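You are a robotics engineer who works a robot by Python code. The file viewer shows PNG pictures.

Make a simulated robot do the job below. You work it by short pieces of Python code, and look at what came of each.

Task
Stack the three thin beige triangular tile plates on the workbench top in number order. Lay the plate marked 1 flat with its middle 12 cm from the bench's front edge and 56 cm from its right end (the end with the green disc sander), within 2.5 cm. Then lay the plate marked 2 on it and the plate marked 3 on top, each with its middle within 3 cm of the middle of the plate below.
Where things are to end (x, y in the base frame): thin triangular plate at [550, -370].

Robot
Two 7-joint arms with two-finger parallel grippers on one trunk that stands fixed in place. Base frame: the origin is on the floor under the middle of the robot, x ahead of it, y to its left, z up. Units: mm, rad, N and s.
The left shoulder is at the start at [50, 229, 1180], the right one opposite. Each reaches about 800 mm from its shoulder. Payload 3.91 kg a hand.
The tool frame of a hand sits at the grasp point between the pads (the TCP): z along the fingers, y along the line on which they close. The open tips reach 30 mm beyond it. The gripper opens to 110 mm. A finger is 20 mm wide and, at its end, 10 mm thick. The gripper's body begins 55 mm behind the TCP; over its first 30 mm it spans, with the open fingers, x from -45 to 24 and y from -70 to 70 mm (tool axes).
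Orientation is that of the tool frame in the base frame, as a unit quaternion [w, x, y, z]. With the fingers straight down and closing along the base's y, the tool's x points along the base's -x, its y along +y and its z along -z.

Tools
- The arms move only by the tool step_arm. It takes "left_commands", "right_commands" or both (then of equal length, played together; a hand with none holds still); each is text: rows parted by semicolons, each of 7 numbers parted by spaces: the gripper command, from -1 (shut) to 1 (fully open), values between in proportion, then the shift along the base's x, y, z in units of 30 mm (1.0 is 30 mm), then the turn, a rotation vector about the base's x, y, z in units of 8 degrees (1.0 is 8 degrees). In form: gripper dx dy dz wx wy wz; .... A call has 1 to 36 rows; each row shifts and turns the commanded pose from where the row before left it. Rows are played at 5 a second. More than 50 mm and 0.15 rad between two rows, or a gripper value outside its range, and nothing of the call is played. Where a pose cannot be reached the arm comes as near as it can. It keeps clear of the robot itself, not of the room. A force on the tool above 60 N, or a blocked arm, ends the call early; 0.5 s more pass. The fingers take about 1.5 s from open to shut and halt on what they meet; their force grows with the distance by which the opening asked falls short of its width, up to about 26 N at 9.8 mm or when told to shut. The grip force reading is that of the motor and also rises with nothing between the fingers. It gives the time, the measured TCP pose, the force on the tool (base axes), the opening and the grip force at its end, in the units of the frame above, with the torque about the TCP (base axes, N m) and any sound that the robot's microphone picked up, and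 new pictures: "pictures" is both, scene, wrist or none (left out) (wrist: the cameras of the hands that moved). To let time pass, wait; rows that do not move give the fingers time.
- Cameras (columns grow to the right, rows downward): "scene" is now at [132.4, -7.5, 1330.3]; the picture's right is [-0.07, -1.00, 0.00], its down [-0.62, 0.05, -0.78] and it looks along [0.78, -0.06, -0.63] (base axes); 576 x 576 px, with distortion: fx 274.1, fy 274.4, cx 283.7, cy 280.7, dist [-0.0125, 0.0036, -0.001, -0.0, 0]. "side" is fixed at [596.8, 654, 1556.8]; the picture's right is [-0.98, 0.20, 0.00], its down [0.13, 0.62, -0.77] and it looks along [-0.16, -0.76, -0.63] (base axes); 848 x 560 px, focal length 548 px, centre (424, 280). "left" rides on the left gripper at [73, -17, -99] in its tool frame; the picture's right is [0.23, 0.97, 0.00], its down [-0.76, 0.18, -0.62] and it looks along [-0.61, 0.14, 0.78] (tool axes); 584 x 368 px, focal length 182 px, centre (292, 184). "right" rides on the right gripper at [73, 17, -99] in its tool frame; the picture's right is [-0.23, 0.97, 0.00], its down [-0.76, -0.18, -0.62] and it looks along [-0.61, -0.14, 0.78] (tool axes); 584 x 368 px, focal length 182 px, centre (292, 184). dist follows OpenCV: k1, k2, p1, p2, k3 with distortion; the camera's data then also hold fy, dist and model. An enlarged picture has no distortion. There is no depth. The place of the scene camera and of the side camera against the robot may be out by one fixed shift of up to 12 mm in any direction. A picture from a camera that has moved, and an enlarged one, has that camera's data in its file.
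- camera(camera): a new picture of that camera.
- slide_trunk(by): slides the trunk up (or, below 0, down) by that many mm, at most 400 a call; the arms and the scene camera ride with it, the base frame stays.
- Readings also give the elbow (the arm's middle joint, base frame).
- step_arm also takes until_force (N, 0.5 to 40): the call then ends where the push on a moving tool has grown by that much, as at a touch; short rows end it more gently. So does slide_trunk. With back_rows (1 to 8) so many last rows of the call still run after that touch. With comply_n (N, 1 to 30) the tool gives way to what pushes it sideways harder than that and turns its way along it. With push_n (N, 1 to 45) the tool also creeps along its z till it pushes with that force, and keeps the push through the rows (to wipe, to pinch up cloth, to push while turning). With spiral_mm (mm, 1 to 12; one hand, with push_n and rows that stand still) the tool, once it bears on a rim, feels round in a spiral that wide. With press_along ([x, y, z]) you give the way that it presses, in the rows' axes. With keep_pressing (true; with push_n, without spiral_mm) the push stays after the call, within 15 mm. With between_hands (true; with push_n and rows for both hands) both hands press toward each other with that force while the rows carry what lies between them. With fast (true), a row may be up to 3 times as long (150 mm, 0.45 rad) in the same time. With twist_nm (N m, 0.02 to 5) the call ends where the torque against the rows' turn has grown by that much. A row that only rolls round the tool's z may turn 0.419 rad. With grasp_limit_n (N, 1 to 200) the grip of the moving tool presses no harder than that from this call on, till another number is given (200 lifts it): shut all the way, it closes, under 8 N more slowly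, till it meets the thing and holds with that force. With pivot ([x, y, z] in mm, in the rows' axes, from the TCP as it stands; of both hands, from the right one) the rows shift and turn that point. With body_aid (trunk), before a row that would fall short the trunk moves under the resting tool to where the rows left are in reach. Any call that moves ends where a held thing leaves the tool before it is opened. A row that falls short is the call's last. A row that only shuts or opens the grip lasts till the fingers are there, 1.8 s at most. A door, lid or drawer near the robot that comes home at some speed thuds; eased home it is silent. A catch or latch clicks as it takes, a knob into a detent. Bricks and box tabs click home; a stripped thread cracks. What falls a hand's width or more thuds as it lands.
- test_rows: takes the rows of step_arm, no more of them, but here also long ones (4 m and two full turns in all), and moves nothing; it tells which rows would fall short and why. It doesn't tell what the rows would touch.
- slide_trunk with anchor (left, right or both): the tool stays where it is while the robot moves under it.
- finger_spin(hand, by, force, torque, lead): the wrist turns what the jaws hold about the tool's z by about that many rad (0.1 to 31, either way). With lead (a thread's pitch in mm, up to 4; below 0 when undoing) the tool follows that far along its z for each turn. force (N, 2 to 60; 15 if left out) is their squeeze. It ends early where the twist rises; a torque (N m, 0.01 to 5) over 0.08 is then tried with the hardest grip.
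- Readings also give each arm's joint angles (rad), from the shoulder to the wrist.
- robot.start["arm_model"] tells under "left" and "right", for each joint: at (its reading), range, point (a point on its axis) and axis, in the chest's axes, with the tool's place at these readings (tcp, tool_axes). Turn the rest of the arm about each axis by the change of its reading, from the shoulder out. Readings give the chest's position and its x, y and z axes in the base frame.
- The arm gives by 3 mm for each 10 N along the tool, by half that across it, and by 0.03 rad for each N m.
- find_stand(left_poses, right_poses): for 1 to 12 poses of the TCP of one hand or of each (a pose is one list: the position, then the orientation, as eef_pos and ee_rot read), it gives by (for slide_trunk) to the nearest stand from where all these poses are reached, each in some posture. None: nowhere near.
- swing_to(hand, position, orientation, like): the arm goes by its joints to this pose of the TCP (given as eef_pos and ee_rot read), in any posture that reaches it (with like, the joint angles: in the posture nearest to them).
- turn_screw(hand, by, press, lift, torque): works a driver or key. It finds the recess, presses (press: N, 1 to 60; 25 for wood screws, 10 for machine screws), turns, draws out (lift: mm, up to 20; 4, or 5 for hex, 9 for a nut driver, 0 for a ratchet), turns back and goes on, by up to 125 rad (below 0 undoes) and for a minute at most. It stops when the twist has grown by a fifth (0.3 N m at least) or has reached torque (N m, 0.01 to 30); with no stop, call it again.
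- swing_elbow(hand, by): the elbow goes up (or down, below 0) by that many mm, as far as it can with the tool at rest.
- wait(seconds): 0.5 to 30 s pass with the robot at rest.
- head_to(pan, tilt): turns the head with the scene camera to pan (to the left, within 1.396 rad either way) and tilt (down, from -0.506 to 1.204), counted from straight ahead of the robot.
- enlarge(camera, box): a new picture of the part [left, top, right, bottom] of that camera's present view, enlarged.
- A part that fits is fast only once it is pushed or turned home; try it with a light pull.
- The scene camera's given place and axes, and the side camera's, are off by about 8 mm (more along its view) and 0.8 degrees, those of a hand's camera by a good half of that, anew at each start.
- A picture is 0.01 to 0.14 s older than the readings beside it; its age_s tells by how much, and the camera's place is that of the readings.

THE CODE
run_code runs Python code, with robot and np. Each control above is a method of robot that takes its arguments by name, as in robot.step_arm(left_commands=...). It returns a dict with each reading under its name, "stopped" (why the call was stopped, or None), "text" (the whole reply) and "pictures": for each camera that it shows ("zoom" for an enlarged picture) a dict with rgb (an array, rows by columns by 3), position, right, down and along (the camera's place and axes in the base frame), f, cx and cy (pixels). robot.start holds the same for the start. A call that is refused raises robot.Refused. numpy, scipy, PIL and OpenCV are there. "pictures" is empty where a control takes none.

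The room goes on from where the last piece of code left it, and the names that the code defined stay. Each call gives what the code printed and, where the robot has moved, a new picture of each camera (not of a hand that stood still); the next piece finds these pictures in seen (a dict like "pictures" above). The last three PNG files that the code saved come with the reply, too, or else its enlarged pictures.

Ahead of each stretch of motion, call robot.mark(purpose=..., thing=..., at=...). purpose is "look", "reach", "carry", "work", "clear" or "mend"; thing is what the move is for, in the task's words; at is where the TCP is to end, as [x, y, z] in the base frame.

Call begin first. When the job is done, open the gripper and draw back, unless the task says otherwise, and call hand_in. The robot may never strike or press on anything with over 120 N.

Request:
begin()

```text
The code runs in /workdir/runs/start0.
time_s: 0.0
left_eef_pos: [467.5, 55.1, 1082.4]
left_ee_rot: [0.0, 0.0, 1.0, 0.0]
left_force: [-0.5, 0.3, -0.4]
left_wrist_torque: [-0.02, -0.02, 0.01]
left_gripper_width: 109.9
left_grip_force: 0.0
left_joint angles: [1.564, 0.347, -1.271, 1.566, 1.562, -1.868, 1.216]
left_elbow: [349.2, 315.9, 1181.2]
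right_eef_pos: [370.4, -307.2, 1152.6]
right_ee_rot: [0.0, 0.001, 1.0, 0.0]
right_force: [0.4, 0.1, 0.2]
right_wrist_torque: [-0.03, 0.01, -0.01]
right_gripper_width: 109.9
right_grip_force: 0.1
right_joint angles: [-0.218, 2.285, 0.415, 1.983, 2.258, -1.407, 0.585]
right_elbow: [113.0, -458.0, 1378.3]
trunk travel left (down, up): [-400.0, 103.0]
chest position: [0.6, -0.8, 1180.0]
chest axes: [[1.0, 0.0, 0.0], [0.0, 1.0, 0.0], [0.0, 0.0, 1.0]]
head pan, tilt: [-0.073, 0.677]
at 0 s; pictures: scene, right, left, side
```

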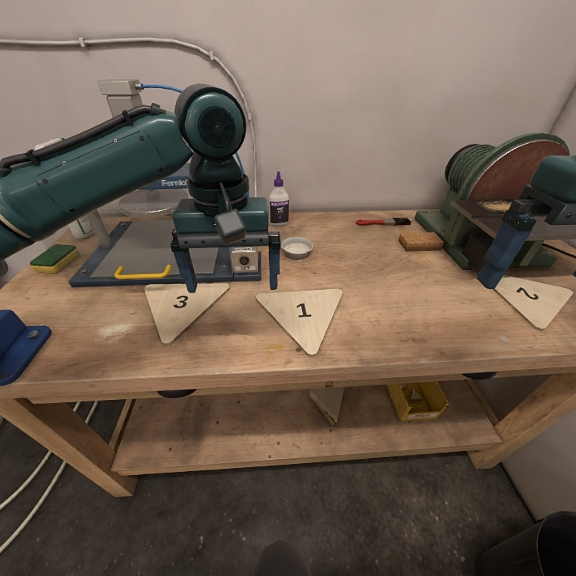

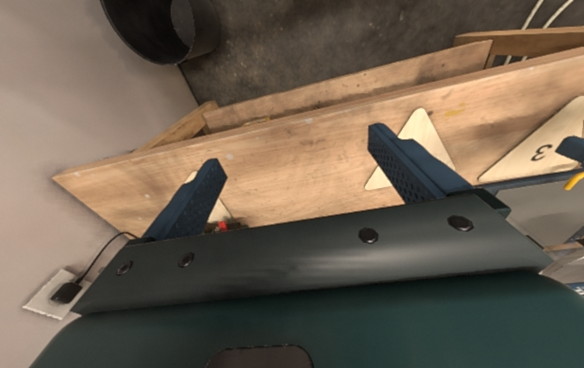

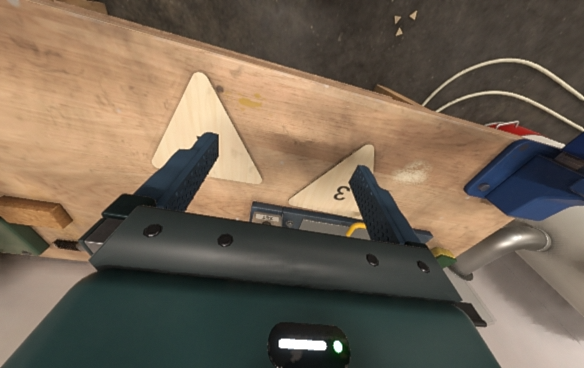

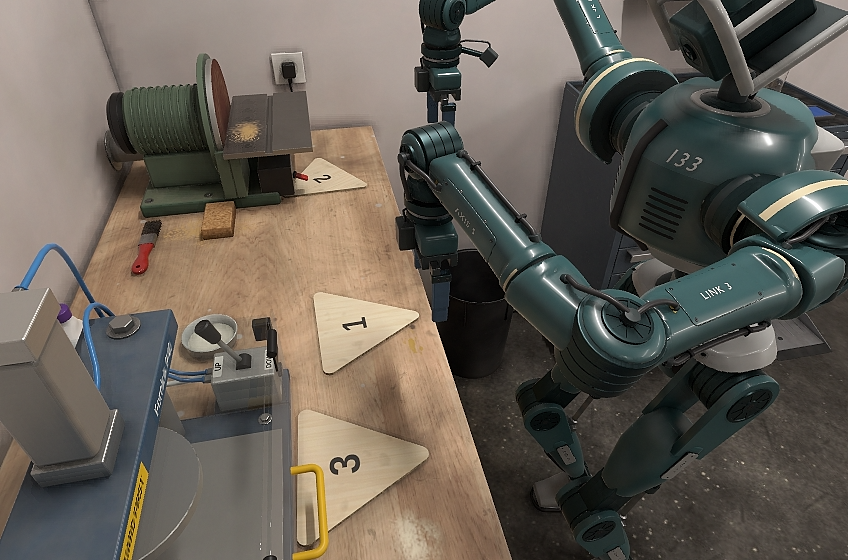

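```python
import json
def show(d, depth=0):
    for k,v in d.items():
        if isinstance(v,dict):
            print(' '*depth+k+':'); show(v,depth+2)
        elif isinstance(v,np.ndarray) and v.size>30:
            print(' '*depth+k, v.shape)
        else:
            print(' '*depth+k, v)
show(robot.start)
```

```text
stopped None
text time_s: 0.0
left_eef_pos: [467.5, 55.1, 1082.4]
left_ee_rot: [0.0, 0.0, 1.0, 0.0]
left_force: [-0.5, 0.3, -0.4]
left_wrist_torque: [-0.02, -0.02, 0.01]
left_gripper_width: 109.9
left_grip_force: 0.0
left_joint angles: [1.564, 0.347, -1.271, 1.566, 1.562, -1.868, 1.216]
left_elbow: [349.2, 315.9, 1181.2]
right_eef_pos: [370.4, -307.2, 1152.6]
right_ee_rot: [0.0, 0.001, 1.0, 0.0]
right_force: [0.4, 0.1, 0.2]
right_wrist_torque: [-0.03, 0.01, -0.01]
right_gripper_width: 109.9
right_grip_force: 0.1
right_joint angles: [-0.218, 2.285, 0.415, 1.983, 2.258, -1.407, 0.585]
right_elbow: [113.0, -458.0, 1378.3]
trunk travel left (down, up): [-400.0, 103.0]
chest position: [0.6, -0.8, 1180.0]
chest axes: [[1.0, 0.0, 0.0], [0.0, 1.0, 0.0], [0.0, 0.0, 1.0]]
head pan, tilt: [-0.073, 0.677]
time_s 0.0
left_eef_pos [467.5, 55.1, 1082.4]
left_ee_rot [0.0, 0.0, 1.0, 0.0]
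left_force [-0.5, 0.3, -0.4]
left_wrist_torque [-0.02, -0.02, 0.01]
left_gripper_width 109.9
left_grip_force 0.0
left_joint angles [1.564, 0.347, -1.271, 1.566, 1.562, -1.868, 1.216]
left_elbow [349.2, 315.9, 1181.2]
right_eef_pos [370.4, -307.2, 1152.6]
right_ee_rot [0.0, 0.001, 1.0, 0.0]
right_force [0.4, 0.1, 0.2]
right_wrist_torque [-0.03, 0.01, -0.01]
right_gripper_width 109.9
right_grip_force 0.1
right_joint angles [-0.218, 2.285, 0.415, 1.983, 2.258, -1.407, 0.585]
right_elbow [113.0, -458.0, 1378.3]
trunk travel left (down, up) [-400.0, 103.0]
chest position [0.6, -0.8, 1180.0]
chest axes [[1.0, 0.0, 0.0], [0.0, 1.0, 0.0], [0.0, 0.0, 1.0]]
head pan, tilt [-0.073, 0.677]
pictures:
  scene:
    position [ 132.4   -7.5 1330.3]
    right [-0.0731 -0.9973  0.    ]
    down [-0.6245  0.0458 -0.7796]
    along [ 0.7776 -0.057  -0.6262]
    f 274.1
    cx 283.7
    cy 280.7
    fy 274.4
    dist [-0.0125  0.0036 -0.001  -0.      0.    ]
    model radial
    age_s 0.035
    rgb (576, 576, 3)
  right:
    position [ 295.8 -289.8 1252.7]
    right [0.2276 0.9738 0.0011]
    down [ 0.7615 -0.1787  0.6231]
    along [ 0.607  -0.1411 -0.7821]
    f 181.6
    cx 292.0
    cy 184.0
    age_s 0.038
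    rgb (368, 584, 3)
  left:
    position [ 394.5   37.3 1180.9]
    right [-2.277e-01  9.738e-01  2.000e-04]
    down [0.7622 0.1781 0.6224]
    along [ 0.6059  0.1419 -0.7828]
    f 181.6
    cx 292.0
    cy 184.0
    age_s 0.037
    rgb (368, 584, 3)
  side:
    position [ 596.8  654.  1556.8]
    right [-0.9795  0.2014  0.    ]
    down [ 0.1276  0.6205 -0.7738]
    along [-0.1558 -0.7579 -0.6335]
    f 548.1
    cx 424.0
    cy 280.0
    age_s 0.042
    rgb (560, 848, 3)
arm_model:
  left:
    at [1.56329, 0.34802, -1.2713, 1.56608, 1.56207, -1.86768, 1.21737]
    range [[-1.15192, 2.96706], [-0.40143, 2.56563], [-2.56563, 2.56563], [0.03491, 2.51327], [-2.86234, 2.86234], [-2.00713, 2.00713], [-3.00197, 3.00197]]
    point [[50.0, 164.6, 0.0], [50.0, 229.0, 0.0], [137.4, 260.7, -0.7], [348.0, 316.8, 3.7], [398.7, 237.6, 31.6], [466.5, 54.7, 91.2], [466.5, 54.7, 36.2]]
    axis [[0.0, -1.0, 0.0], [0.0075, 0.0, 1.0], [-0.94, -0.341, 0.0071], [0.0934, -0.2774, -0.9562], [-0.3326, 0.8966, -0.2925], [-0.9376, -0.3477, 0.0002], [0.0002, 0.0001, 1.0]]
    slides [False, False, False, False, False, False, False]
    tcp [466.5, 54.7, -98.8]
    tool_axes [[-1.0, -0.0017, 0.0002], [-0.0017, 1.0, -0.0001], [-0.0002, -0.0001, -1.0]]
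  right:
    at [-0.21799, 2.28429, 0.41504, 1.982, 2.25758, -1.40586, 0.58503]
    range [[-1.15192, 2.96706], [-0.40143, 2.56563], [-2.56563, 2.56563], [0.03491, 2.51327], [-2.86234, 2.86234], [-2.00713, 2.00713], [-3.00197, 3.00197]]
    point [[50.0, -164.6, 0.0], [50.0, -229.0, 0.0], [63.2, -299.3, 59.4], [113.1, -458.1, 200.1], [202.3, -417.6, 196.8], [370.2, -306.6, 163.4], [370.2, -306.6, 108.4]]
    axis [[0.0, -1.0, 0.0], [-0.9763, 0.0, 0.2163], [0.1416, -0.7561, 0.639], [-0.2439, 0.5989, 0.7628], [0.8228, 0.5441, -0.1641], [0.5516, -0.8341, 0.0], [0.0001, 0.0, -1.0]]
    slides [False, False, False, False, False, False, False]
    tcp [370.2, -306.6, -26.6]
    tool_axes [[-1.0, 0.0009, -0.0001], [0.0009, 1.0, 0.0], [0.0001, 0.0, -1.0]]
at 0 s; pictures: none, as the robot has not moved
```

```python
from PIL import Image
import cv2
def sv(p,name):
    Image.fromarray(p['rgb']).save(name)
r=robot.enlarge(camera='scene',box=[130,260,370,380]); z1=r['pictures']['zoom']; sv(z1,'z1.png'); print({k:v for k,v in z1.items() if k!='rgb'}, z1['rgb'].shape)
r=robot.enlarge(camera='scene',box=[436,220,576,360]); z2=r['pictures']['zoom']; sv(z2,'z2.png'); print({k:v for k,v in z2.items() if k!='rgb'}, z2['rgb'].shape)
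r=robot.enlarge(camera='side',box=[270,270,480,560]); z3=r['pictures']['zoom']; sv(z3,'z3.png'); print({k:v for k,v in z3.items() if k!='rgb'}, z3['rgb'].shape)
```

```text
{'position': array([ 132.4,   -7.5, 1330.3]), 'right': array([-0.0731, -0.9973,  0.    ]), 'down': array([-0.6245,  0.0458, -0.7796]), 'along': array([ 0.7776, -0.057 , -0.6262]), 'f': 654.6, 'cx': 369.0, 'cy': 193.3, 'age_s': 0.035} (576, 576, 3)
{'position': array([ 132.4,   -7.5, 1330.3]), 'right': array([-0.0731, -0.9973,  0.    ]), 'down': array([-0.6245,  0.0458, -0.7796]), 'along': array([ 0.7776, -0.057 , -0.6262]), 'f': 1107.5, 'cx': -617.9, 'cy': 248.3, 'age_s': 0.035} (576, 576, 3)
{'position': array([ 596.8,  654. , 1556.8]), 'right': array([-0.9795,  0.2014,  0.    ]), 'down': array([ 0.1276,  0.6205, -0.7738]), 'along': array([-0.1558, -0.7579, -0.6335]), 'f': 1058.4, 'cx': 518.6, 'cy': 19.3, 'age_s': 0.042} (560, 848, 3)
at 0 s; pictures: z1.png, z2.png, z3.png
```

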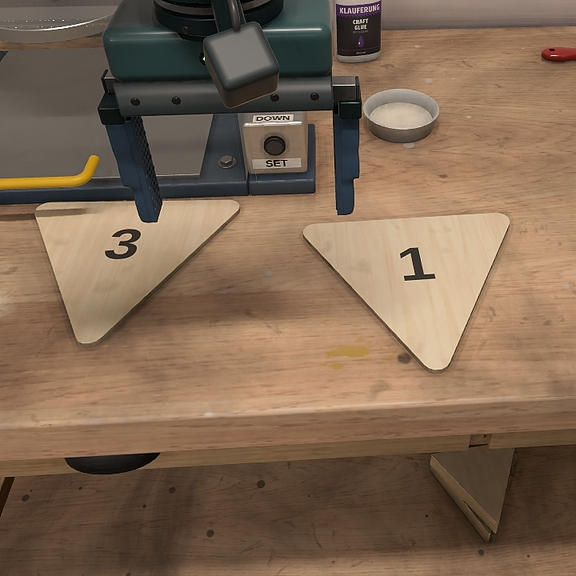

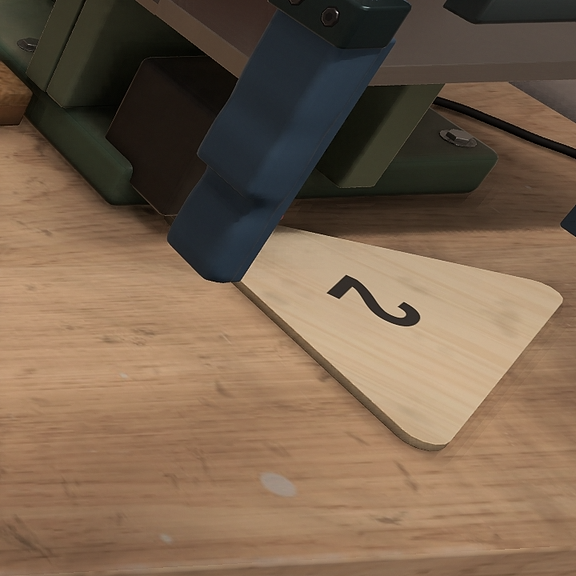

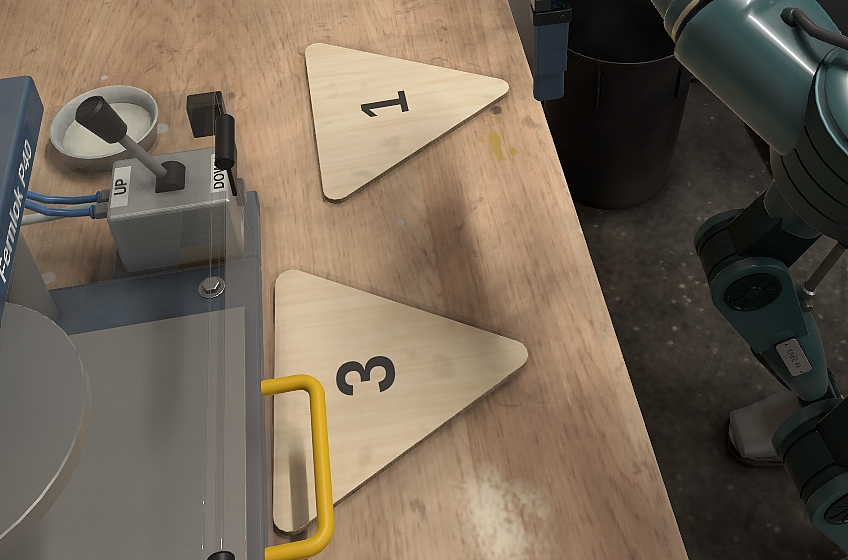

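```python
S0=robot.start['pictures']
def ray(p,u,v):
    fx=p['f']; fy=p.get('fy',fx)
    x=(u-p['cx'])/fx; y=(v-p['cy'])/fy
    if 'dist' in p and p['dist'] is not None:
        K=np.array([[fx,0,p['cx']],[0,fy,p['cy']],[0,0,1.]])
        q=cv2.undistortPoints(np.array([[[u,v]]],float),K,np.array(p['dist'],float))[0,0]
        x,y=q
    d=np.array(p['along'])+x*np.array(p['right'])+y*np.array(p['down'])
    return np.array(p['position'],float), d/np.linalg.norm(d)
def onz(p,u,v,z):
    o,d=ray(p,u,v); return o+d*(z-o[2])/d[2]
def tri(*obs):
    A=np.zeros((3,3)); b=np.zeros(3); R=[]
    for p,u,v in obs:
        o,d=ray(p,u,v); M=np.eye(3)-np.outer(d,d); A+=M; b+=M@o; R.append((o,M))
    X=np.linalg.solve(A,b)
    return X,[round(float(np.linalg.norm(M@(X-o))),1) for o,M in R]
def proj(p,X):
    d=np.array(X,float)-np.array(p['position'])
    z=d@np.array(p['along']); x=d@np.array(p['right'])/z; y=d@np.array(p['down'])/z
    if 'dist' in p and p['dist'] is not None:
        k1,k2,p1,p2,k3=p['dist']; r2=x*x+y*y; c=1+k1*r2+k2*r2*r2+k3*r2**3
        x,y=x*c+2*p1*x*y+p2*(r2+2*x*x), y*c+p1*(r2+2*y*y)+2*p2*x*y
    return np.array([p['cx']+p['f']*x, p['cy']+p.get('fy',p['f'])*y])
np.set_printoptions(precision=1,suppress=True)
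print('1 front',tri((z1,438,371),(z3,509,87),(S0['left'],198,71)))
print('1 left',tri((z1,304,229),(z3,331,201),(S0['left'],262,183)))
print('1 right',tri((z1,508,215),(z3,309,45),(S0['left'],153,165)))
print('3 front',tri((z1,87,343),(z3,528,354),(S0['left'],373,145)))
print('3 right',tri((z1,239,203),(z3,280,272),(S0['left'],289,204)))
print('3 left',tri((z1,37,207),(z3,279,530)))
print('2 front',tri((z2,436,446),(S0['side'],367,186)))
print('2 right',tri((z2,561,294),(S0['side'],320,158)))
r=robot.enlarge(camera='side',box=[250,100,420,220]); z4=r['pictures']['zoom']; sv(z4,'z4.png')
r=robot.enlarge(camera='left',box=[130,40,400,220]); z5=r['pictures']['zoom']; sv(z5,'z5.png')
r=robot.enlarge(camera='right',box=[30,90,300,270]); z6=r['pictures']['zoom']; sv(z6,'z6.png')
```

```text
1 front (array([460.4, -87.5, 863.6]), [5.9, 9.2, 3.5])
1 left (array([639.2,  29.3, 872.9]), [7.9, 10.9, 4.5])
1 right (array([ 646.4, -187.9,  869.8]), [8.9, 12.5, 4.0])
3 front (array([505.6, 214.4, 875.4]), [6.4, 6.9, 2.8])
3 right (array([683.3,  98.8, 876.7]), [7.1, 10.6, 4.8])
3 left (array([687. , 310. , 879.9]), [6.2, 6.2])
2 front (array([ 492. , -608.1,  855.7]), [11.5, 11.5])
2 right (array([ 601. , -781.5,  860.8]), [11.5, 11.5])
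at 0 s; pictures: z4.png, z5.png, z6.png
```

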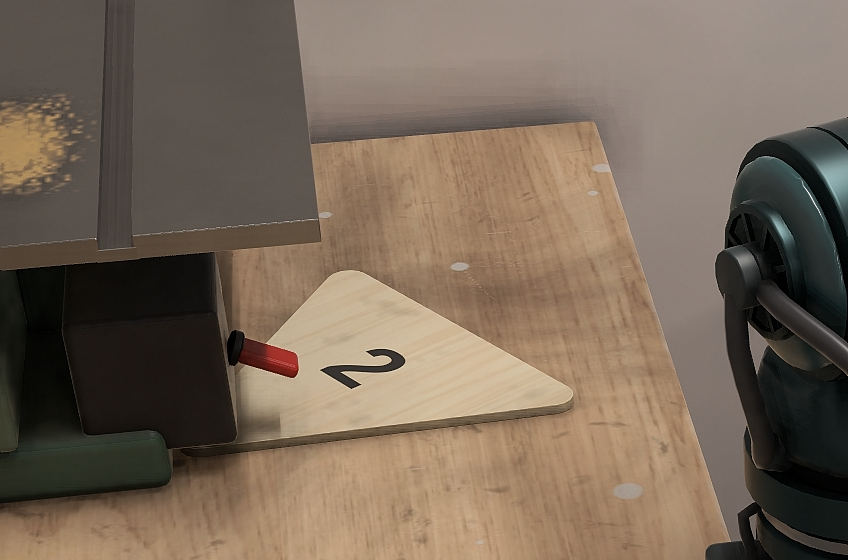

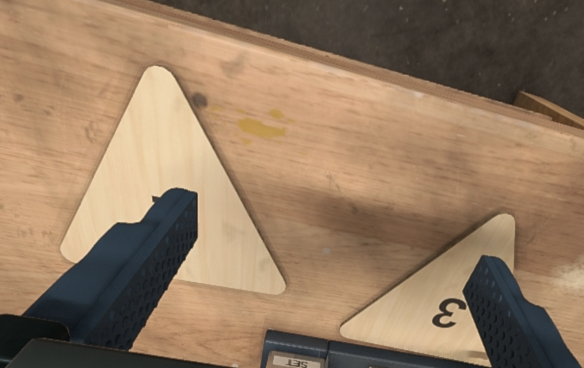

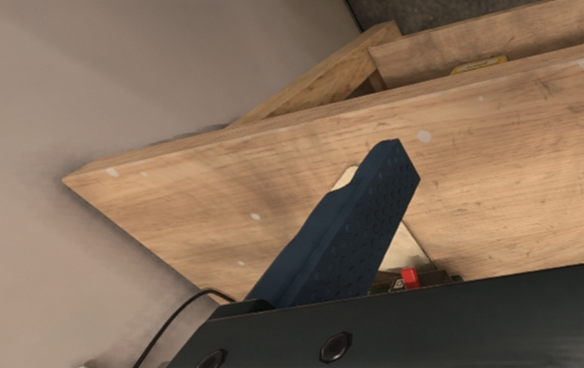

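```python
def zoom(cam,box,name=None):
    p=robot.enlarge(camera=cam,box=box)['pictures']['zoom']
    if name: sv(p,name)
    return p
za=zoom('scene',[160,230,290,360],'za.png')
zb=zoom('side',[380,230,500,350],'zb.png')
zc=zoom('side',[390,60,500,160],'zc.png')
for p in (za,zb,zc):
    print([proj(p,np.array([467.5+dx,55.1+dy,1052.4])) for dx in(-10,10) for dy in (-65,-55,55,65)])
print([proj(zc,np.array([370.4+dx,-307.2+dy,1122.6])) for dx in(-10,10) for dy in (-65,-55,55,65)])
print([proj(z2,np.array([370.4+dx,-307.2+dy,1122.6])) for dx in(-10,10) for dy in (-65,-55,55,65)])
```

```text
[array([487.5, 262.4]), array([459.1, 263.7]), array([142. , 278.8]), array([112.7, 280.2]), array([485.6, 226.9]), array([458.2, 228.2]), array([152.4, 242.2]), array([124.2, 243.5])]
[array([357.6, 113.9]), array([363.8, 131.8]), array([440.6, 352.3]), array([448.5, 374.7]), array([298.1, 121.2]), array([303.8, 139.2]), array([374.2, 361.4]), array([381.4, 384.1])]
[array([ 316.3, 1088.7]), array([ 323.8, 1110.2]), array([ 416. , 1374.7]), array([ 425.4, 1401.7]), array([ 244.9, 1097.5]), array([ 251.8, 1119.1]), array([ 336.3, 1385.8]), array([ 344.9, 1413. ])]
[array([376.5, 299.8]), array([382.7, 310.9]), array([457.1, 443.7]), array([464.5, 456.9]), array([321.3, 304.3]), array([327.2, 315.5]), array([397.2, 449.1]), array([404.2, 462.4])]
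[array([553.4, 257.9]), array([521.7, 259.4]), array([165.8, 277. ]), array([132.8, 278.6]), array([495.7, 217.2]), array([465.4, 218.6]), array([124.8, 234.6]), array([ 93.3, 236.1])]
at 0 s; pictures: za.png, zb.png, zc.png
```

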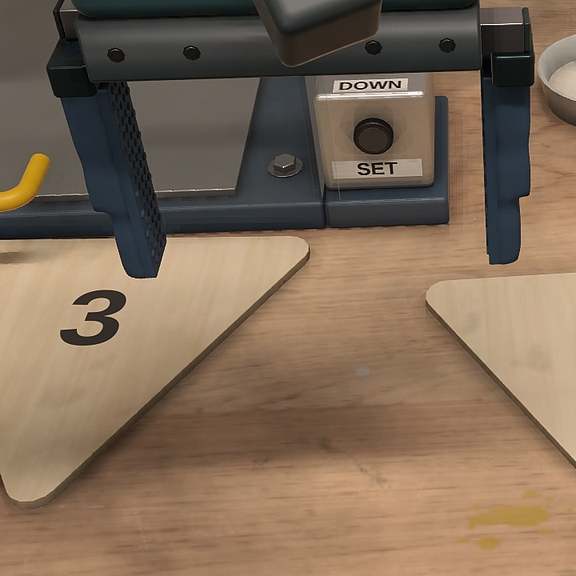

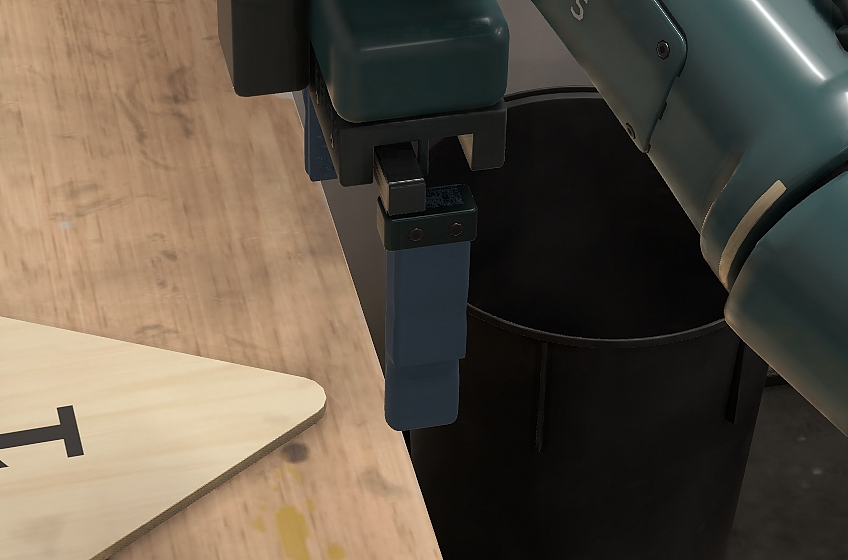

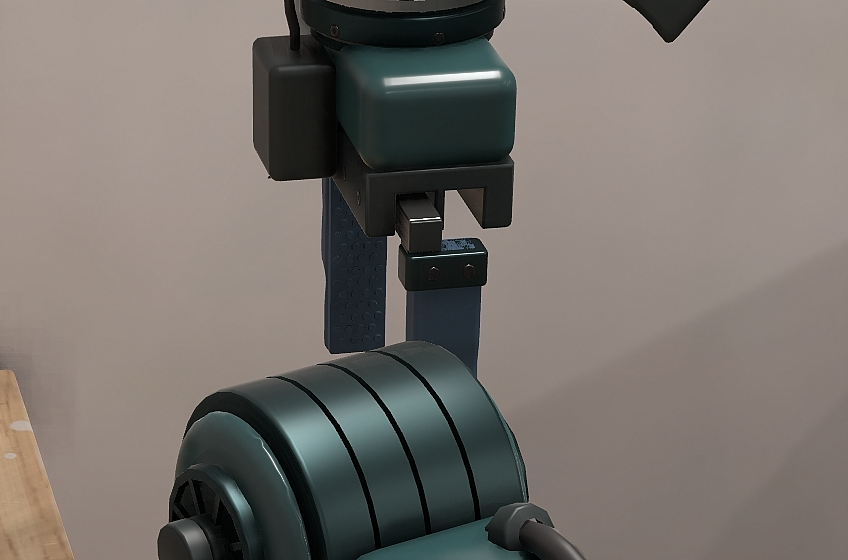

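```python
zd=zoom('left',[170,55,290,145],'zd.png')
ze=zoom('right',[150,120,290,210],'ze.png')
zf=zoom('right',[340,85,500,205],'zf.png')
print([proj(zd,np.array([467.5+dx,55.1+dy,1052.4])) for dx in(-10,10) for dy in (-65,-55)])
print([proj(ze,np.array([370.4+dx,-307.2+dy,1122.6])) for dx in(-10,10) for dy in (-65,-55)])
print([proj(zf,np.array([370.4+dx,-307.2+dy,1122.6])) for dx in(-10,10) for dy in (55,65)])
```

```text
[array([206.2, 300.5]), array([264. , 312.8]), array([211.3, 398.1]), array([264.2, 408.5])]
[array([266.8, 178.2]), array([311.6, 168.7]), array([310.8, 253.1]), array([352.7, 244.9])]
[array([109.6, 145.1]), array([152.2, 136.1]), array([109.5, 215.6]), array([148.6, 207.9])]
at 0 s; pictures: zd.png, ze.png, zf.png
```

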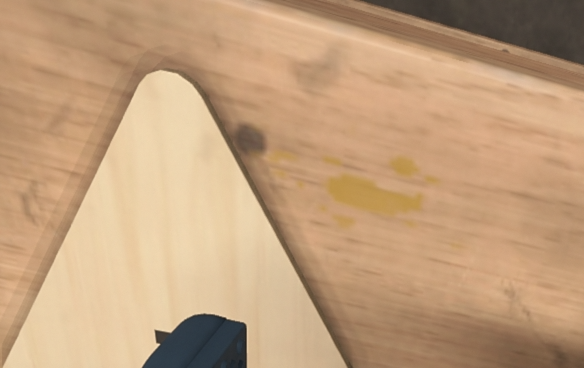

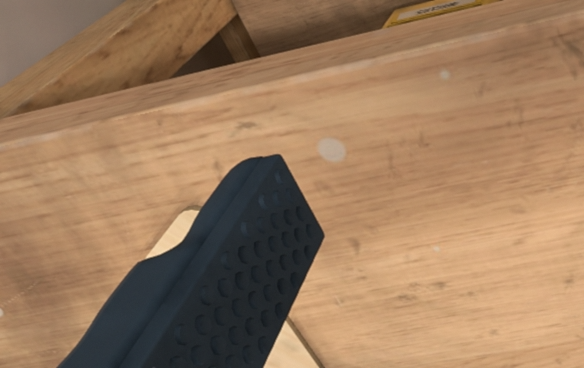

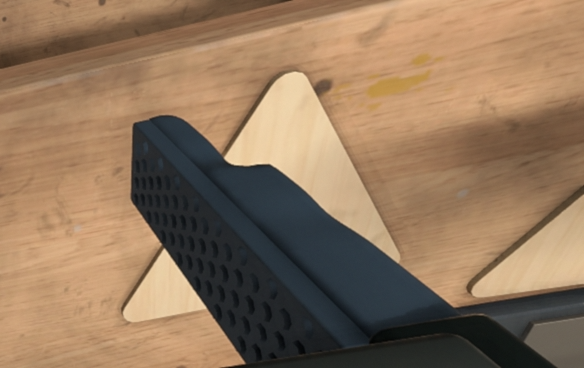

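```python
zg=zoom('left',[270,120,420,220],'zg.png')
zh=zoom('scene',[330,240,510,420],'zh.png')
zi=zoom('side',[270,180,450,320],'zi.png')
print([proj(zg,np.array([467.5+dx,55.1+dy,1052.4])) for dx in(-10,10) for dy in (55,65)])
```

```text
[array([350.4, 150.3]), array([391.3, 159.1]), array([312.5, 220. ]), array([350.6, 227.4])]
at 0 s; pictures: zg.png, zh.png, zi.png
```

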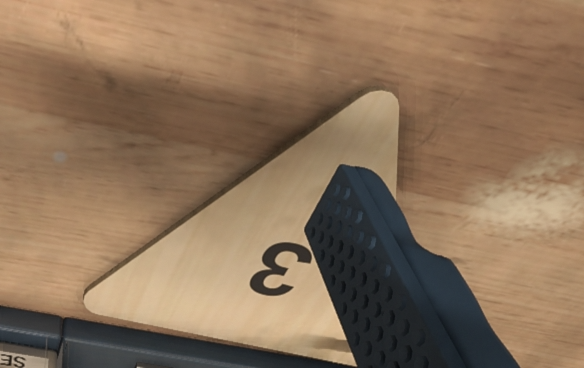

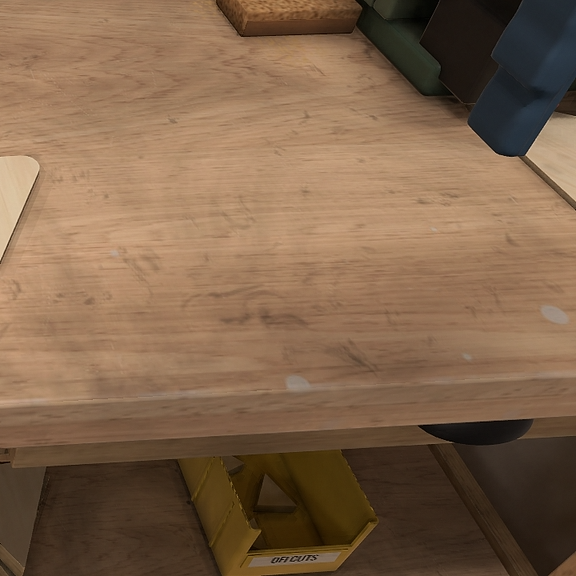

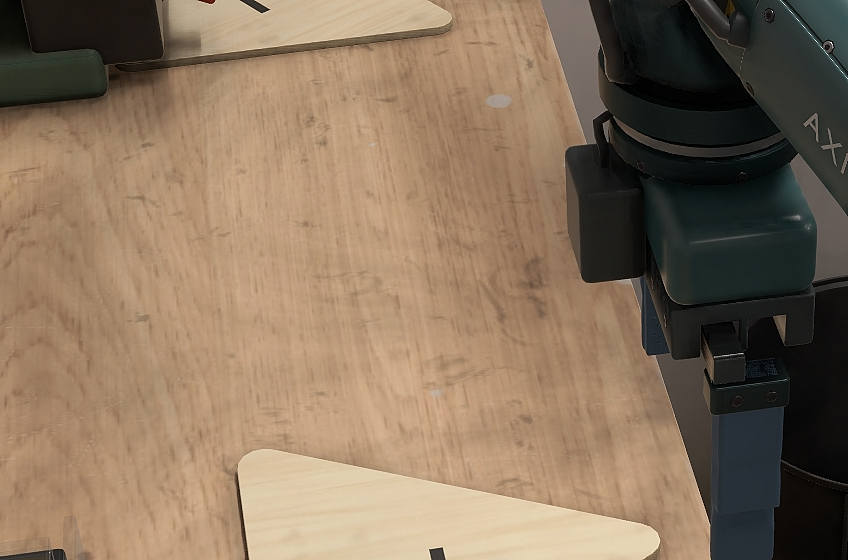

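```python
from scipy.optimize import least_squares
from scipy.spatial.transform import Rotation as Rot
cams=['scene','side','left','right']
def corr(p,c):
    # c: 3 shift, 3 rotvec in the camera's own axes (right, down, along)
    R=np.array([p['right'],p['down'],p['along']],float).T
    U,_,Vt=np.linalg.svd(R); R=U@Vt
    R2=R@Rot.from_rotvec(c[3:]).as_matrix()
    q=dict(p); q['position']=np.array(p['position'])+R@c[:3]
    q['right'],q['down'],q['along']=R2.T
    return q
# known points (cam, pic, uv, X)
known=[('scene',za,(488,263),(457.5,0.1,1052.4)),('scene',za,(157,277),(457.5,110.1,1052.4)),
('side',zb,(423,428),(467.5,119,1052.4)),('side',zb,(309,181),(477.5,0.1,1052.4)),
('side',zc,(357,351),(370.4,-362.2,1122.6)),('scene',z2,(241,281),(360.4,-252.2,1122.6)),
('left',zd,(246,323),(457.5,0.1,1052.4)),('left',zg,(342,164),(457.5,110.1,1052.4)),('left',zg,(304,231),(477.5,110.1,1052.4)),
('right',ze,(279,154),(360.4,-362.2,1122.6)),('right',ze,(325,236),(380.4,-362.2,1122.6)),
('right',zf,(134,124),(360.4,-252.2,1122.6)),('right',zf,(132,199),(380.4,-252.2,1122.6))]
# table points
tp={'spotA':[('side',z4,(628,491)),('scene',z2,(279,484)),('right',ze,(332,150))],
'spotB':[('side',z4,(480,542)),('scene',z2,(124,376)),('right',ze,(436,248))],
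'spotB2':[('scene',z2,(166,538)),('right',ze,(445,75))],
'spotC':[('side',z4,(459,267)),('right',z6,(255,216))],
'spotD':[('side',z4,(602,168)),('right',z6,(112,172))],
'corner':[('side',z4,(594,122)),('right',z6,(62,181))],
'knot':[('scene',z1,(403,357)),('left',zd,(250,138)),('right',zf,(323,87)),('side',zb,(295,453))],
'spotE':[('scene',za,(362,371)),('left',zg,(60,157)),('side',z3,(386,223)),('right',zf,(463,193))],
'ysmall':[('scene',za,(487,543)),('left',zd,(403,165)),('right',zf,(421,60)),('side',zb,(336,551))],
'spotF':[('scene',zh,(115,252)),('side',zb,(65,225))],
}
names=list(tp)
def unpack(x):
    C={c:x[6*i:6*i+6] for i,c in enumerate(cams)}
    return C,x[24],x[25:].reshape(-1,2)
def res(x,verbose=False):
    C,zt,P=unpack(x); r=[]
    for c in cams:
        s=1 if c in('scene','side') else 0.55
        r+=list(C[c][:3]/(np.array([7,7,10])*s)); r+=list(C[c][3:]/(0.011*s))
    for c,p,uv,X in known:
        q=corr(p,C[c]); d=(np.array(X)-q['position'])@q['along']
        e=(proj(q,X)-uv)*d/p['f']; r+=list(e/1.0)
        if verbose: print(c,X,e)
    for n,xy in zip(names,P):
        X=np.array([*xy,zt])
        for c,p,uv in tp[n]:
            q=corr(p,C[c]); d=(X-q['position'])@q['along']
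            e=(proj(q,X)-uv)*d/p['f']; r+=list(e/0.8)
            if verbose: print(n,c,X,e)
    return np.array(r)
x0=np.r_[np.zeros(24),865,np.concatenate([onz(tp[n][0][1],*tp[n][0][2],865)[:2] for n in names])]
sol=least_squares(res,x0,loss='soft_l1',x_scale='jac')
res(sol.x,True); C,ZT,P=unpack(sol.x)
for c in cams: print(c,C[c][:3],np.degrees(C[c][3:]))
print(ZT, np.sqrt(np.diag(np.linalg.inv(sol.jac.T@sol.jac)))[24:27])
```

```text
scene (457.5, 0.1, 1052.4) [-1.5 -0.2]
scene (457.5, 110.1, 1052.4) [-0.6 -0.6]
side (467.5, 119, 1052.4) [-0.3 -1.3]
side (477.5, 0.1, 1052.4) [ 0.1 -0.1]
side (370.4, -362.2, 1122.6) [0.  0.1]
scene (360.4, -252.2, 1122.6) [0.1 0.5]
left (457.5, 0.1, 1052.4) [ 0.2 -0.3]
left (457.5, 110.1, 1052.4) [ 0.1 -0.6]
left (477.5, 110.1, 1052.4) [ 0.  -0.1]
right (360.4, -362.2, 1122.6) [ 0.5 -0.2]
right (380.4, -362.2, 1122.6) [0.7 0.2]
right (360.4, -252.2, 1122.6) [-1.2 -0.2]
right (380.4, -252.2, 1122.6) [-1.3  0.8]
spotA side [ 475.5 -475.3  880.2] [-0.1 -0.3]
spotA scene [ 475.5 -475.3  880.2] [-0.4 -0. ]
spotA right [ 475.5 -475.3  880.2] [-0.3 -0.3]
spotB side [ 553.7 -442.5  880.2] [0. 0.]
spotB scene [ 553.7 -442.5  880.2] [ 0.2 -0.2]
spotB right [ 553.7 -442.5  880.2] [ 0.1 -0.1]
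spotB2 scene [ 447.7 -398.8  880.2] [ 0.  -0.3]
spotB2 right [ 447.7 -398.8  880.2] [-0.  -0.3]
spotC side [ 536.3 -742.5  880.2] [ 0.5 -0.3]
spotC right [ 536.3 -742.5  880.2] [0.2 0.5]
spotD side [ 436.9 -858.2  880.2] [0.3 0.2]
spotD right [ 436.9 -858.2  880.2] [-0.1  0.4]
corner side [ 433.3 -928.6  880.2] [-0.4  0.1]
corner right [ 433.3 -928.6  880.2] [-0.1 -0.3]
knot scene [475.2 -51.9 880.2] [0.5 0.6]
knot left [475.2 -51.9 880.2] [-0.1  0.5]
knot right [475.2 -51.9 880.2] [0.7 0. ]
knot side [475.2 -51.9 880.2] [-0.2 -0.1]
spotE scene [579.1  63.7 880.2] [ 0.3 -0.2]
spotE left [579.1  63.7 880.2] [0.2 0.2]
spotE side [579.1  63.7 880.2] [10.7  0.5]
spotE right [579.1  63.7 880.2] [-0.3  0.5]
ysmall scene [470.7   3.  880.2] [ 0.5 -0.2]
ysmall left [470.7   3.  880.2] [-0.1 -0.1]
ysmall right [470.7   3.  880.2] [ 0.2 -0.5]
ysmall side [470.7   3.  880.2] [-0.5  0.8]
spotF scene [ 545.1 -208.6  880.2] [-0.2  0.7]
spotF side [ 545.1 -208.6  880.2] [-0.4 -0.3]
scene [-7.2  1.3 15.4] [ 0.1 -0.3 -0.5]
side [ -2.5 -11.9   2.7] [0.1 0.  0.2]
left [ 2.2 -3.1  1.7] [-0.3  0.1 -0.4]
right [ 0.1  1.8 13. ] [ 0.2  0.2 -0.1]
880.1759328704245 [1.4 1.5 1.7]
at 0 s; pictures: none, as the robot has not moved
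```

```python
tp['spotE']=[o for o in tp['spotE'] if o[0]!='side']
sol=least_squares(res,sol.x,loss='soft_l1',x_scale='jac'); C,ZT,P=unpack(sol.x)
for c in cams: print(c,C[c][:3],np.degrees(C[c][3:]))
print(ZT)
def projN(p,X):
    d=X-np.array(p['position'])
    z=d@np.array(p['along']); x=d@np.array(p['right'])/z; y=d@np.array(p['down'])/z
    if p.get('dist') is not None:
        k1,k2,p1,p2,k3=p['dist']; r2=x*x+y*y; c=1+k1*r2+k2*r2*r2+k3*r2**3
        x,y=x*c+2*p1*x*y+p2*(r2+2*x*x), y*c+p1*(r2+2*y*y)+2*p2*x*y
    u=p['cx']+p['f']*x; v=p['cy']+p.get('fy',p['f'])*y
    u=np.where(z>0,u,-1e4)
    return u,v
def ortho(p,cam,z,xr,yr,s=2.0,grid=True):
    # picture: up = +x, right = -y
    q=corr(p,C[cam])
    xs=np.arange(xr[1],xr[0],-1/s); ys=np.arange(yr[1],yr[0],-1/s)
    Y,X=np.meshgrid(ys,xs); P=np.stack([X,Y,np.full_like(X,z)],-1)
    u,v=projN(q,P)
    im=cv2.remap(p['rgb'],u.astype('f4'),v.astype('f4'),cv2.INTER_CUBIC)
    if grid:
        o=im.copy()
        for x in range(int(np.ceil(xr[0]/50)*50),int(xr[1])+1,50):
            r=int(round((xr[1]-x)*s)); cv2.line(o,(0,r),(im.shape[1],r),(0,255,255),1); cv2.putText(im,str(x),(2,r-2),0,0.4,(0,0,255),1);cv2.putText(o,str(x),(2,r-2),0,0.4,(0,0,255),1)
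        for y in range(int(np.ceil(yr[0]/50)*50),int(yr[1])+1,50):
            c=int(round((yr[1]-y)*s)); cv2.line(o,(c,0),(c,im.shape[0]),(0,255,255),1); cv2.putText(im,str(y),(c+2,12),0,0.4,(0,0,255),1);cv2.putText(o,str(y),(c+2,12),0,0.4,(0,0,255),1)
        im=cv2.addWeighted(im,0.7,o,0.3,0)
    return im
a=ortho(z1,'scene',886,(400,720),(-220,340),1.7); b=ortho(z3,'side',886,(400,720),(-220,340),1.7)
Image.fromarray(np.vstack([a,b])).save('o1.png')
a=ortho(z2,'scene',886,(400,720),(-800,-480),1.7); b=ortho(z4,'side',886,(400,720),(-800,-480),1.7)
Image.fromarray(np.hstack([a,b])).save('o2.png')
```

```text
scene [-6.8  1.1 15.2] [ 0.  -0.4 -0.5]
side [ -2.2 -13.6   1.2] [0.  0.  0.3]
left [ 2. -3.  2.] [-0.3  0.2 -0.4]
right [-0.1  1.8 13.4] [ 0.2  0.3 -0.1]
879.9888623393368
at 0 s; pictures: o1.png, o2.png
```

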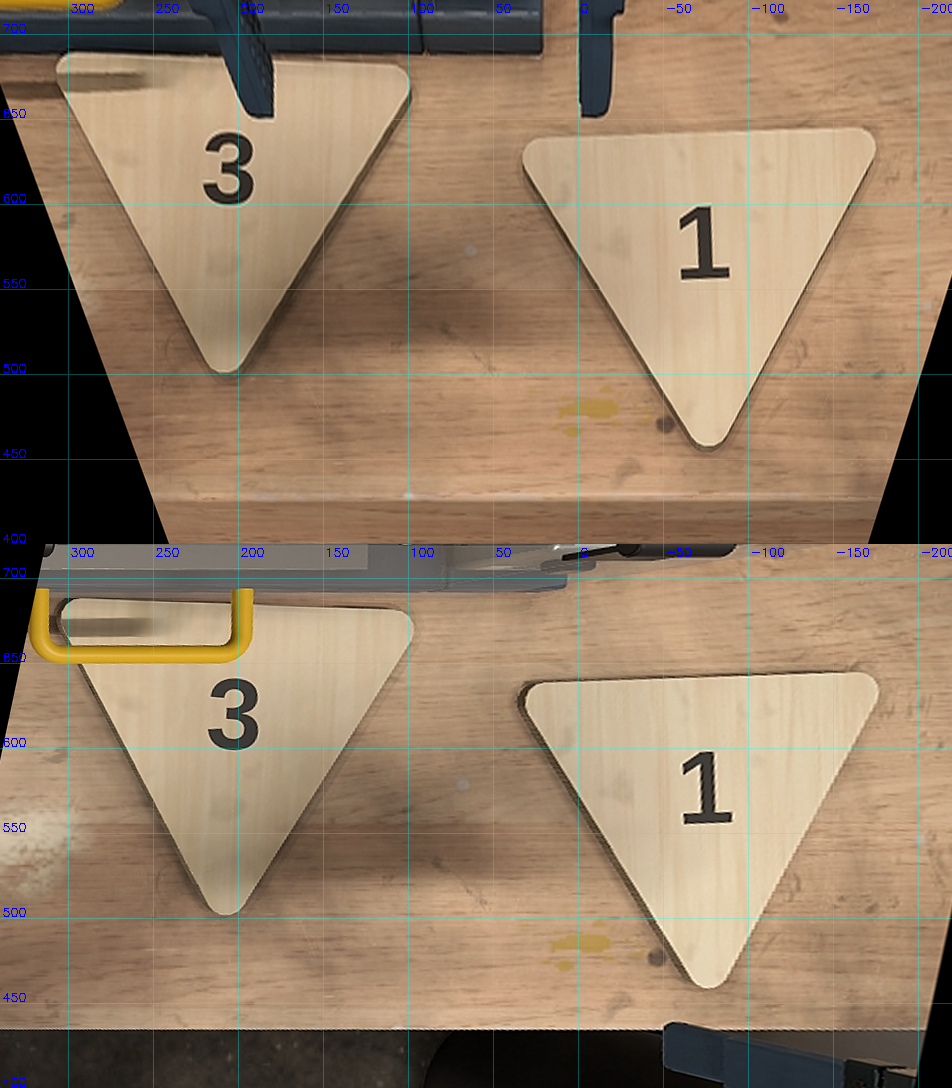

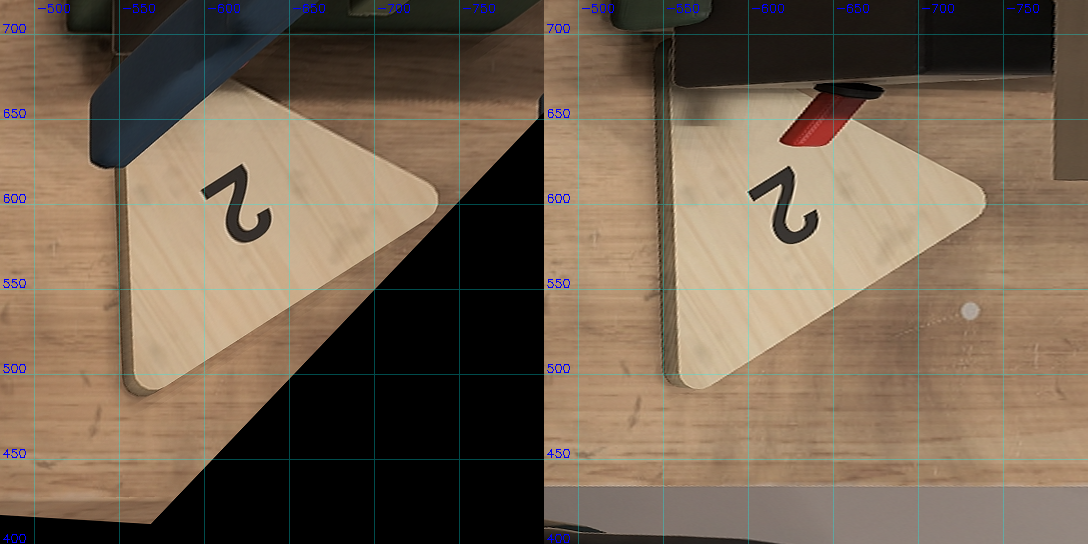

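```python
def T(*obs): return tri(*[(corr(p,C[c]),u,v) for c,p,u,v in obs])
zj=zoom('scene',[426,150,576,300],'zj.png')
zk=zoom('side',[190,70,370,220],'zk.png')
zl=zoom('scene',[60,170,280,350],'zl.png')
print('red',T(('side',z4,297,365),('right',z6,409,270)))
print('handle',T(('side',z3,315,385),('scene',z1,88,178)))
```

```text
red (array([ 632.4, -555.7,  926.8]), [0.2, 0.2])
handle (array([653.2, 235.3, 939.5]), [2.7, 2.7])
at 0 s; pictures: zj.png, zk.png, zl.png
```

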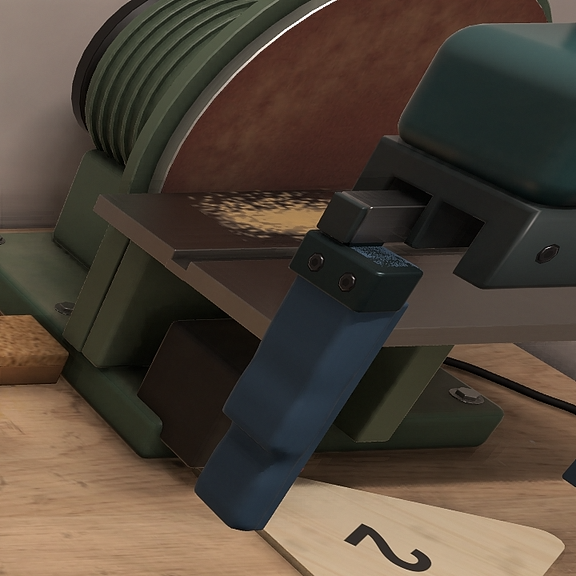

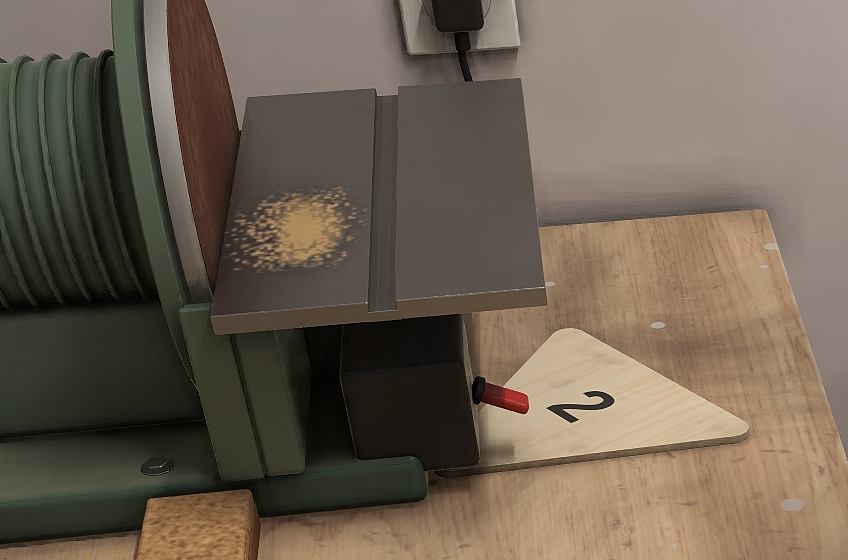

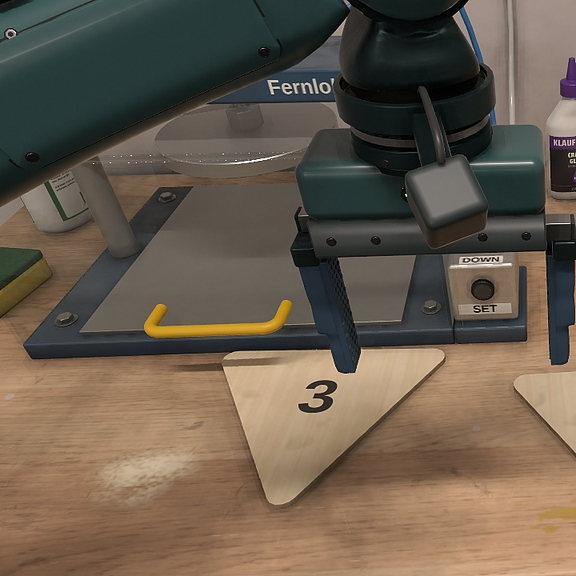

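```python
print(T(('side',zk,211,316),('scene',zj,100,195)))
g=T(('side',zk,368,304),('scene',zj,176,251)); print(g)
zz=g[0][2]
for uv in [(545,288),(520,79)]: print(onz(corr(zk,C['side']),*uv,zz))
print('box bottom',T(('side',zk,479,465),('scene',zj,197,471)))
print('box top rear',T(('side',zk,341,375),('scene',zj,174,321)))
RIN=65.3; RHO=12.
def outline(cx,cy,th,z,rin=None,rho=None,n=8):
    rin=rin or RIN; rho=rho or RHO
    pts=[]
    for k in range(3):
        a=np.radians(th+120*k); c=np.array([cx,cy])+2*(rin-rho)*np.array([np.cos(a),np.sin(a)])
        for b in np.linspace(a-np.pi/3,a+np.pi/3,n): pts.append([*(c+rho*np.array([np.cos(b),np.sin(b)])),z])
    return np.array(pts)
def fitplate(p,cam,pts,z,g,free=False):
    # pts: pixel points on the outline of the top face
    q=corr(p,C[cam]); W=np.array([onz(q,u,v,z)[:2] for u,v in pts])
    def sd(x):
        rin,rho=(x[3],x[4]) if free else (RIN,RHO)
        V=np.array([x[:2]+2*(rin-rho)*np.array([np.cos(np.radians(x[2]+120*k)),np.sin(np.radians(x[2]+120*k))]) for k in range(3)])
        out=[]
        for w in W:
            ds=[]
            for k in range(3):
                a,b=V[k],V[(k+1)%3]; t=np.clip((w-a)@(b-a)/((b-a)@(b-a)),0,1); ds.append(np.linalg.norm(w-a-t*(b-a)))
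            out.append(min(ds)-rho)
        return np.array(out)
    s=least_squares(sd,np.array(list(g)+([RIN,RHO] if free else []),float),loss='soft_l1'); return s.x,np.abs(s.fun).max()
def overlay(p,cam,plates,name=None):
    q=corr(p,C[cam]); im=p['rgb'].copy()
    for pl in plates:
        u,v=projN(q,outline(*pl)); cv2.polylines(im,[(np.c_[u,v]*16).astype(np.int32)],True,(255,0,0),1,cv2.LINE_AA,4)
    if name: Image.fromarray(im).save(name)
    return im
PL={1:(577,-73.5,181.8,886),2:(596,-620,152,886),3:(620,204.5,178,886)}
overlay(z1,'scene',PL.values(),'a.png');overlay(z3,'side',PL.values(),'b.png');overlay(zk,'side',PL.values(),'c.png');
```

```text
(array([ 796.3, -480.1, 1041.2]), [0.5, 0.5])
(array([ 710.2, -480.3, 1040.1]), [0.1, 0.1])
[ 610.3 -479.4 1040.1]
[ 610.9 -816.9 1040.1]
box bottom (array([ 667.7, -532. ,  899.7]), [0.1, 0.1])
box top rear (array([ 739. , -526.6,  974.2]), [0.0, 0.0])
at 0 s; pictures: a.png, b.png, c.png
```

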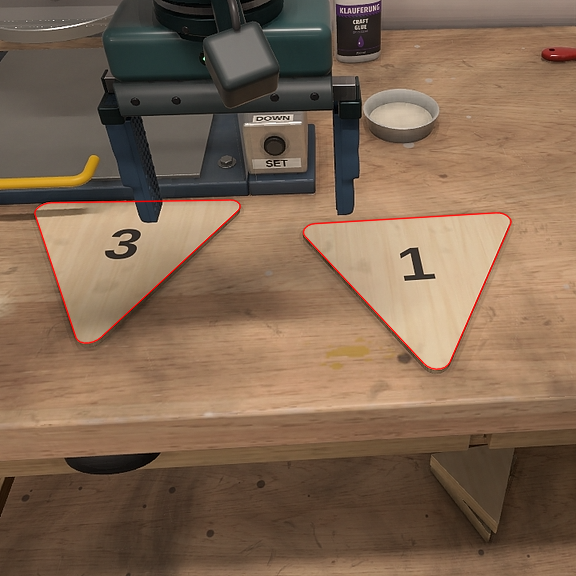

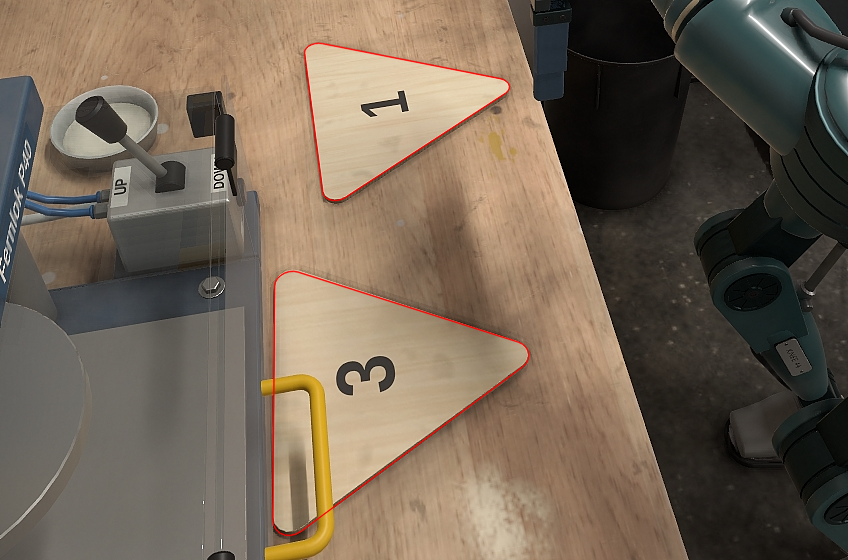

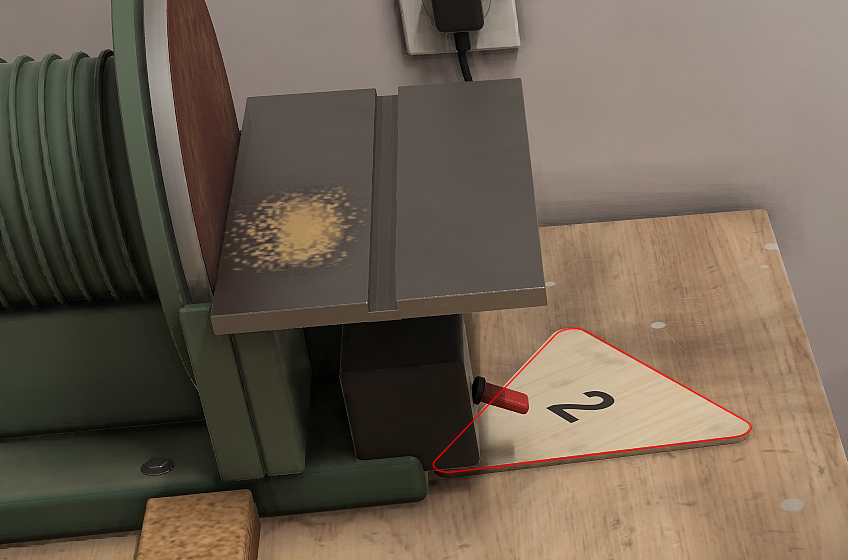

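```python
def q2R(q): return Rot.from_quat([q[1],q[2],q[3],q[0]])
def R2q(R):
    q=R.as_quat(); return [float(q[3]),float(q[0]),float(q[1]),float(q[2])]
DOWN=q2R([0,0,1,0])
def Rz(d): return Rot.from_euler('z',d,degrees=True)
def Ry(d): return Rot.from_euler('y',d,degrees=True)
def Rx(d): return Rot.from_euler('x',d,degrees=True)
def HOR(yaw,roll=90,pitch=0): return Rz(yaw)*Ry(pitch)*Rx(roll)*Ry(-90)*DOWN
print(HOR(0).as_matrix())
def pose(p,R): return [float(v) for v in p]+R2q(R)
for name,ps in {'p1':[pose((577,-73,916),DOWN),pose((550,-370,916),DOWN)],
  'p2 vertical':[pose((545,-600,916),DOWN)],
  'p2 tilt':[pose((560,-600,916),Rz(-28)*Ry(-20)*DOWN)],
  'hor+':[pose((390,-570,883),HOR(-28)),pose((398,-370,889),HOR(0)),pose((390,-50,883),HOR(20))],
  'hor-':[pose((390,-570,883),HOR(-28,-90)),pose((398,-370,889),HOR(0,-90)),pose((390,-50,883),HOR(20,-90))]}.items():
    print(name,robot.find_stand(right_poses=ps)['text'])
AM=robot.start['arm_model']
def fk(hand,q,chest=(0.6,-0.8,1180.)):
    m=AM[hand]; R=Rot.identity(); t=np.zeros(3); pts=[]
    for i in range(7):
        p=np.array(m['point'][i]); a=np.array(m['axis'][i]); a=a/np.linalg.norm(a)
        pts.append(R.apply(p)+t)
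        Ri=Rot.from_rotvec(a*(q[i]-m['at'][i]))
        t=t+R.apply(p-Ri.apply(p)); R=R*Ri
    tcp=R.apply(m['tcp'])+t; Rt=R*Rot.from_matrix(np.array(m['tool_axes']).T)
    return tcp+chest,Rt,np.array(pts)+chest
def ik(hand,p,R,q0,chest=(0.6,-0.8,1180.),w=3.):
    lo,hi=np.array(AM[hand]['range']).T
    def f(q):
        t,Rt,_=fk(hand,q,chest); return np.r_[t-p,200*(Rt*R.inv()).as_rotvec(),w*(q-q0)]
    s=least_squares(f,np.clip(q0,lo+.051,hi-.051),bounds=(lo+.05,hi-.05)); return s.x,np.linalg.norm(s.fun[:6])
```

```text
[[-0.  0.  1.]
 [ 1.  0.  0.]
 [-0.  1.  0.]]
p1 by: -100.0
p2 vertical by: None
p2 tilt by: -100.0
hor+ by: 100.0
hor- by: 0.0
at 0 s; pictures: scene, side
```

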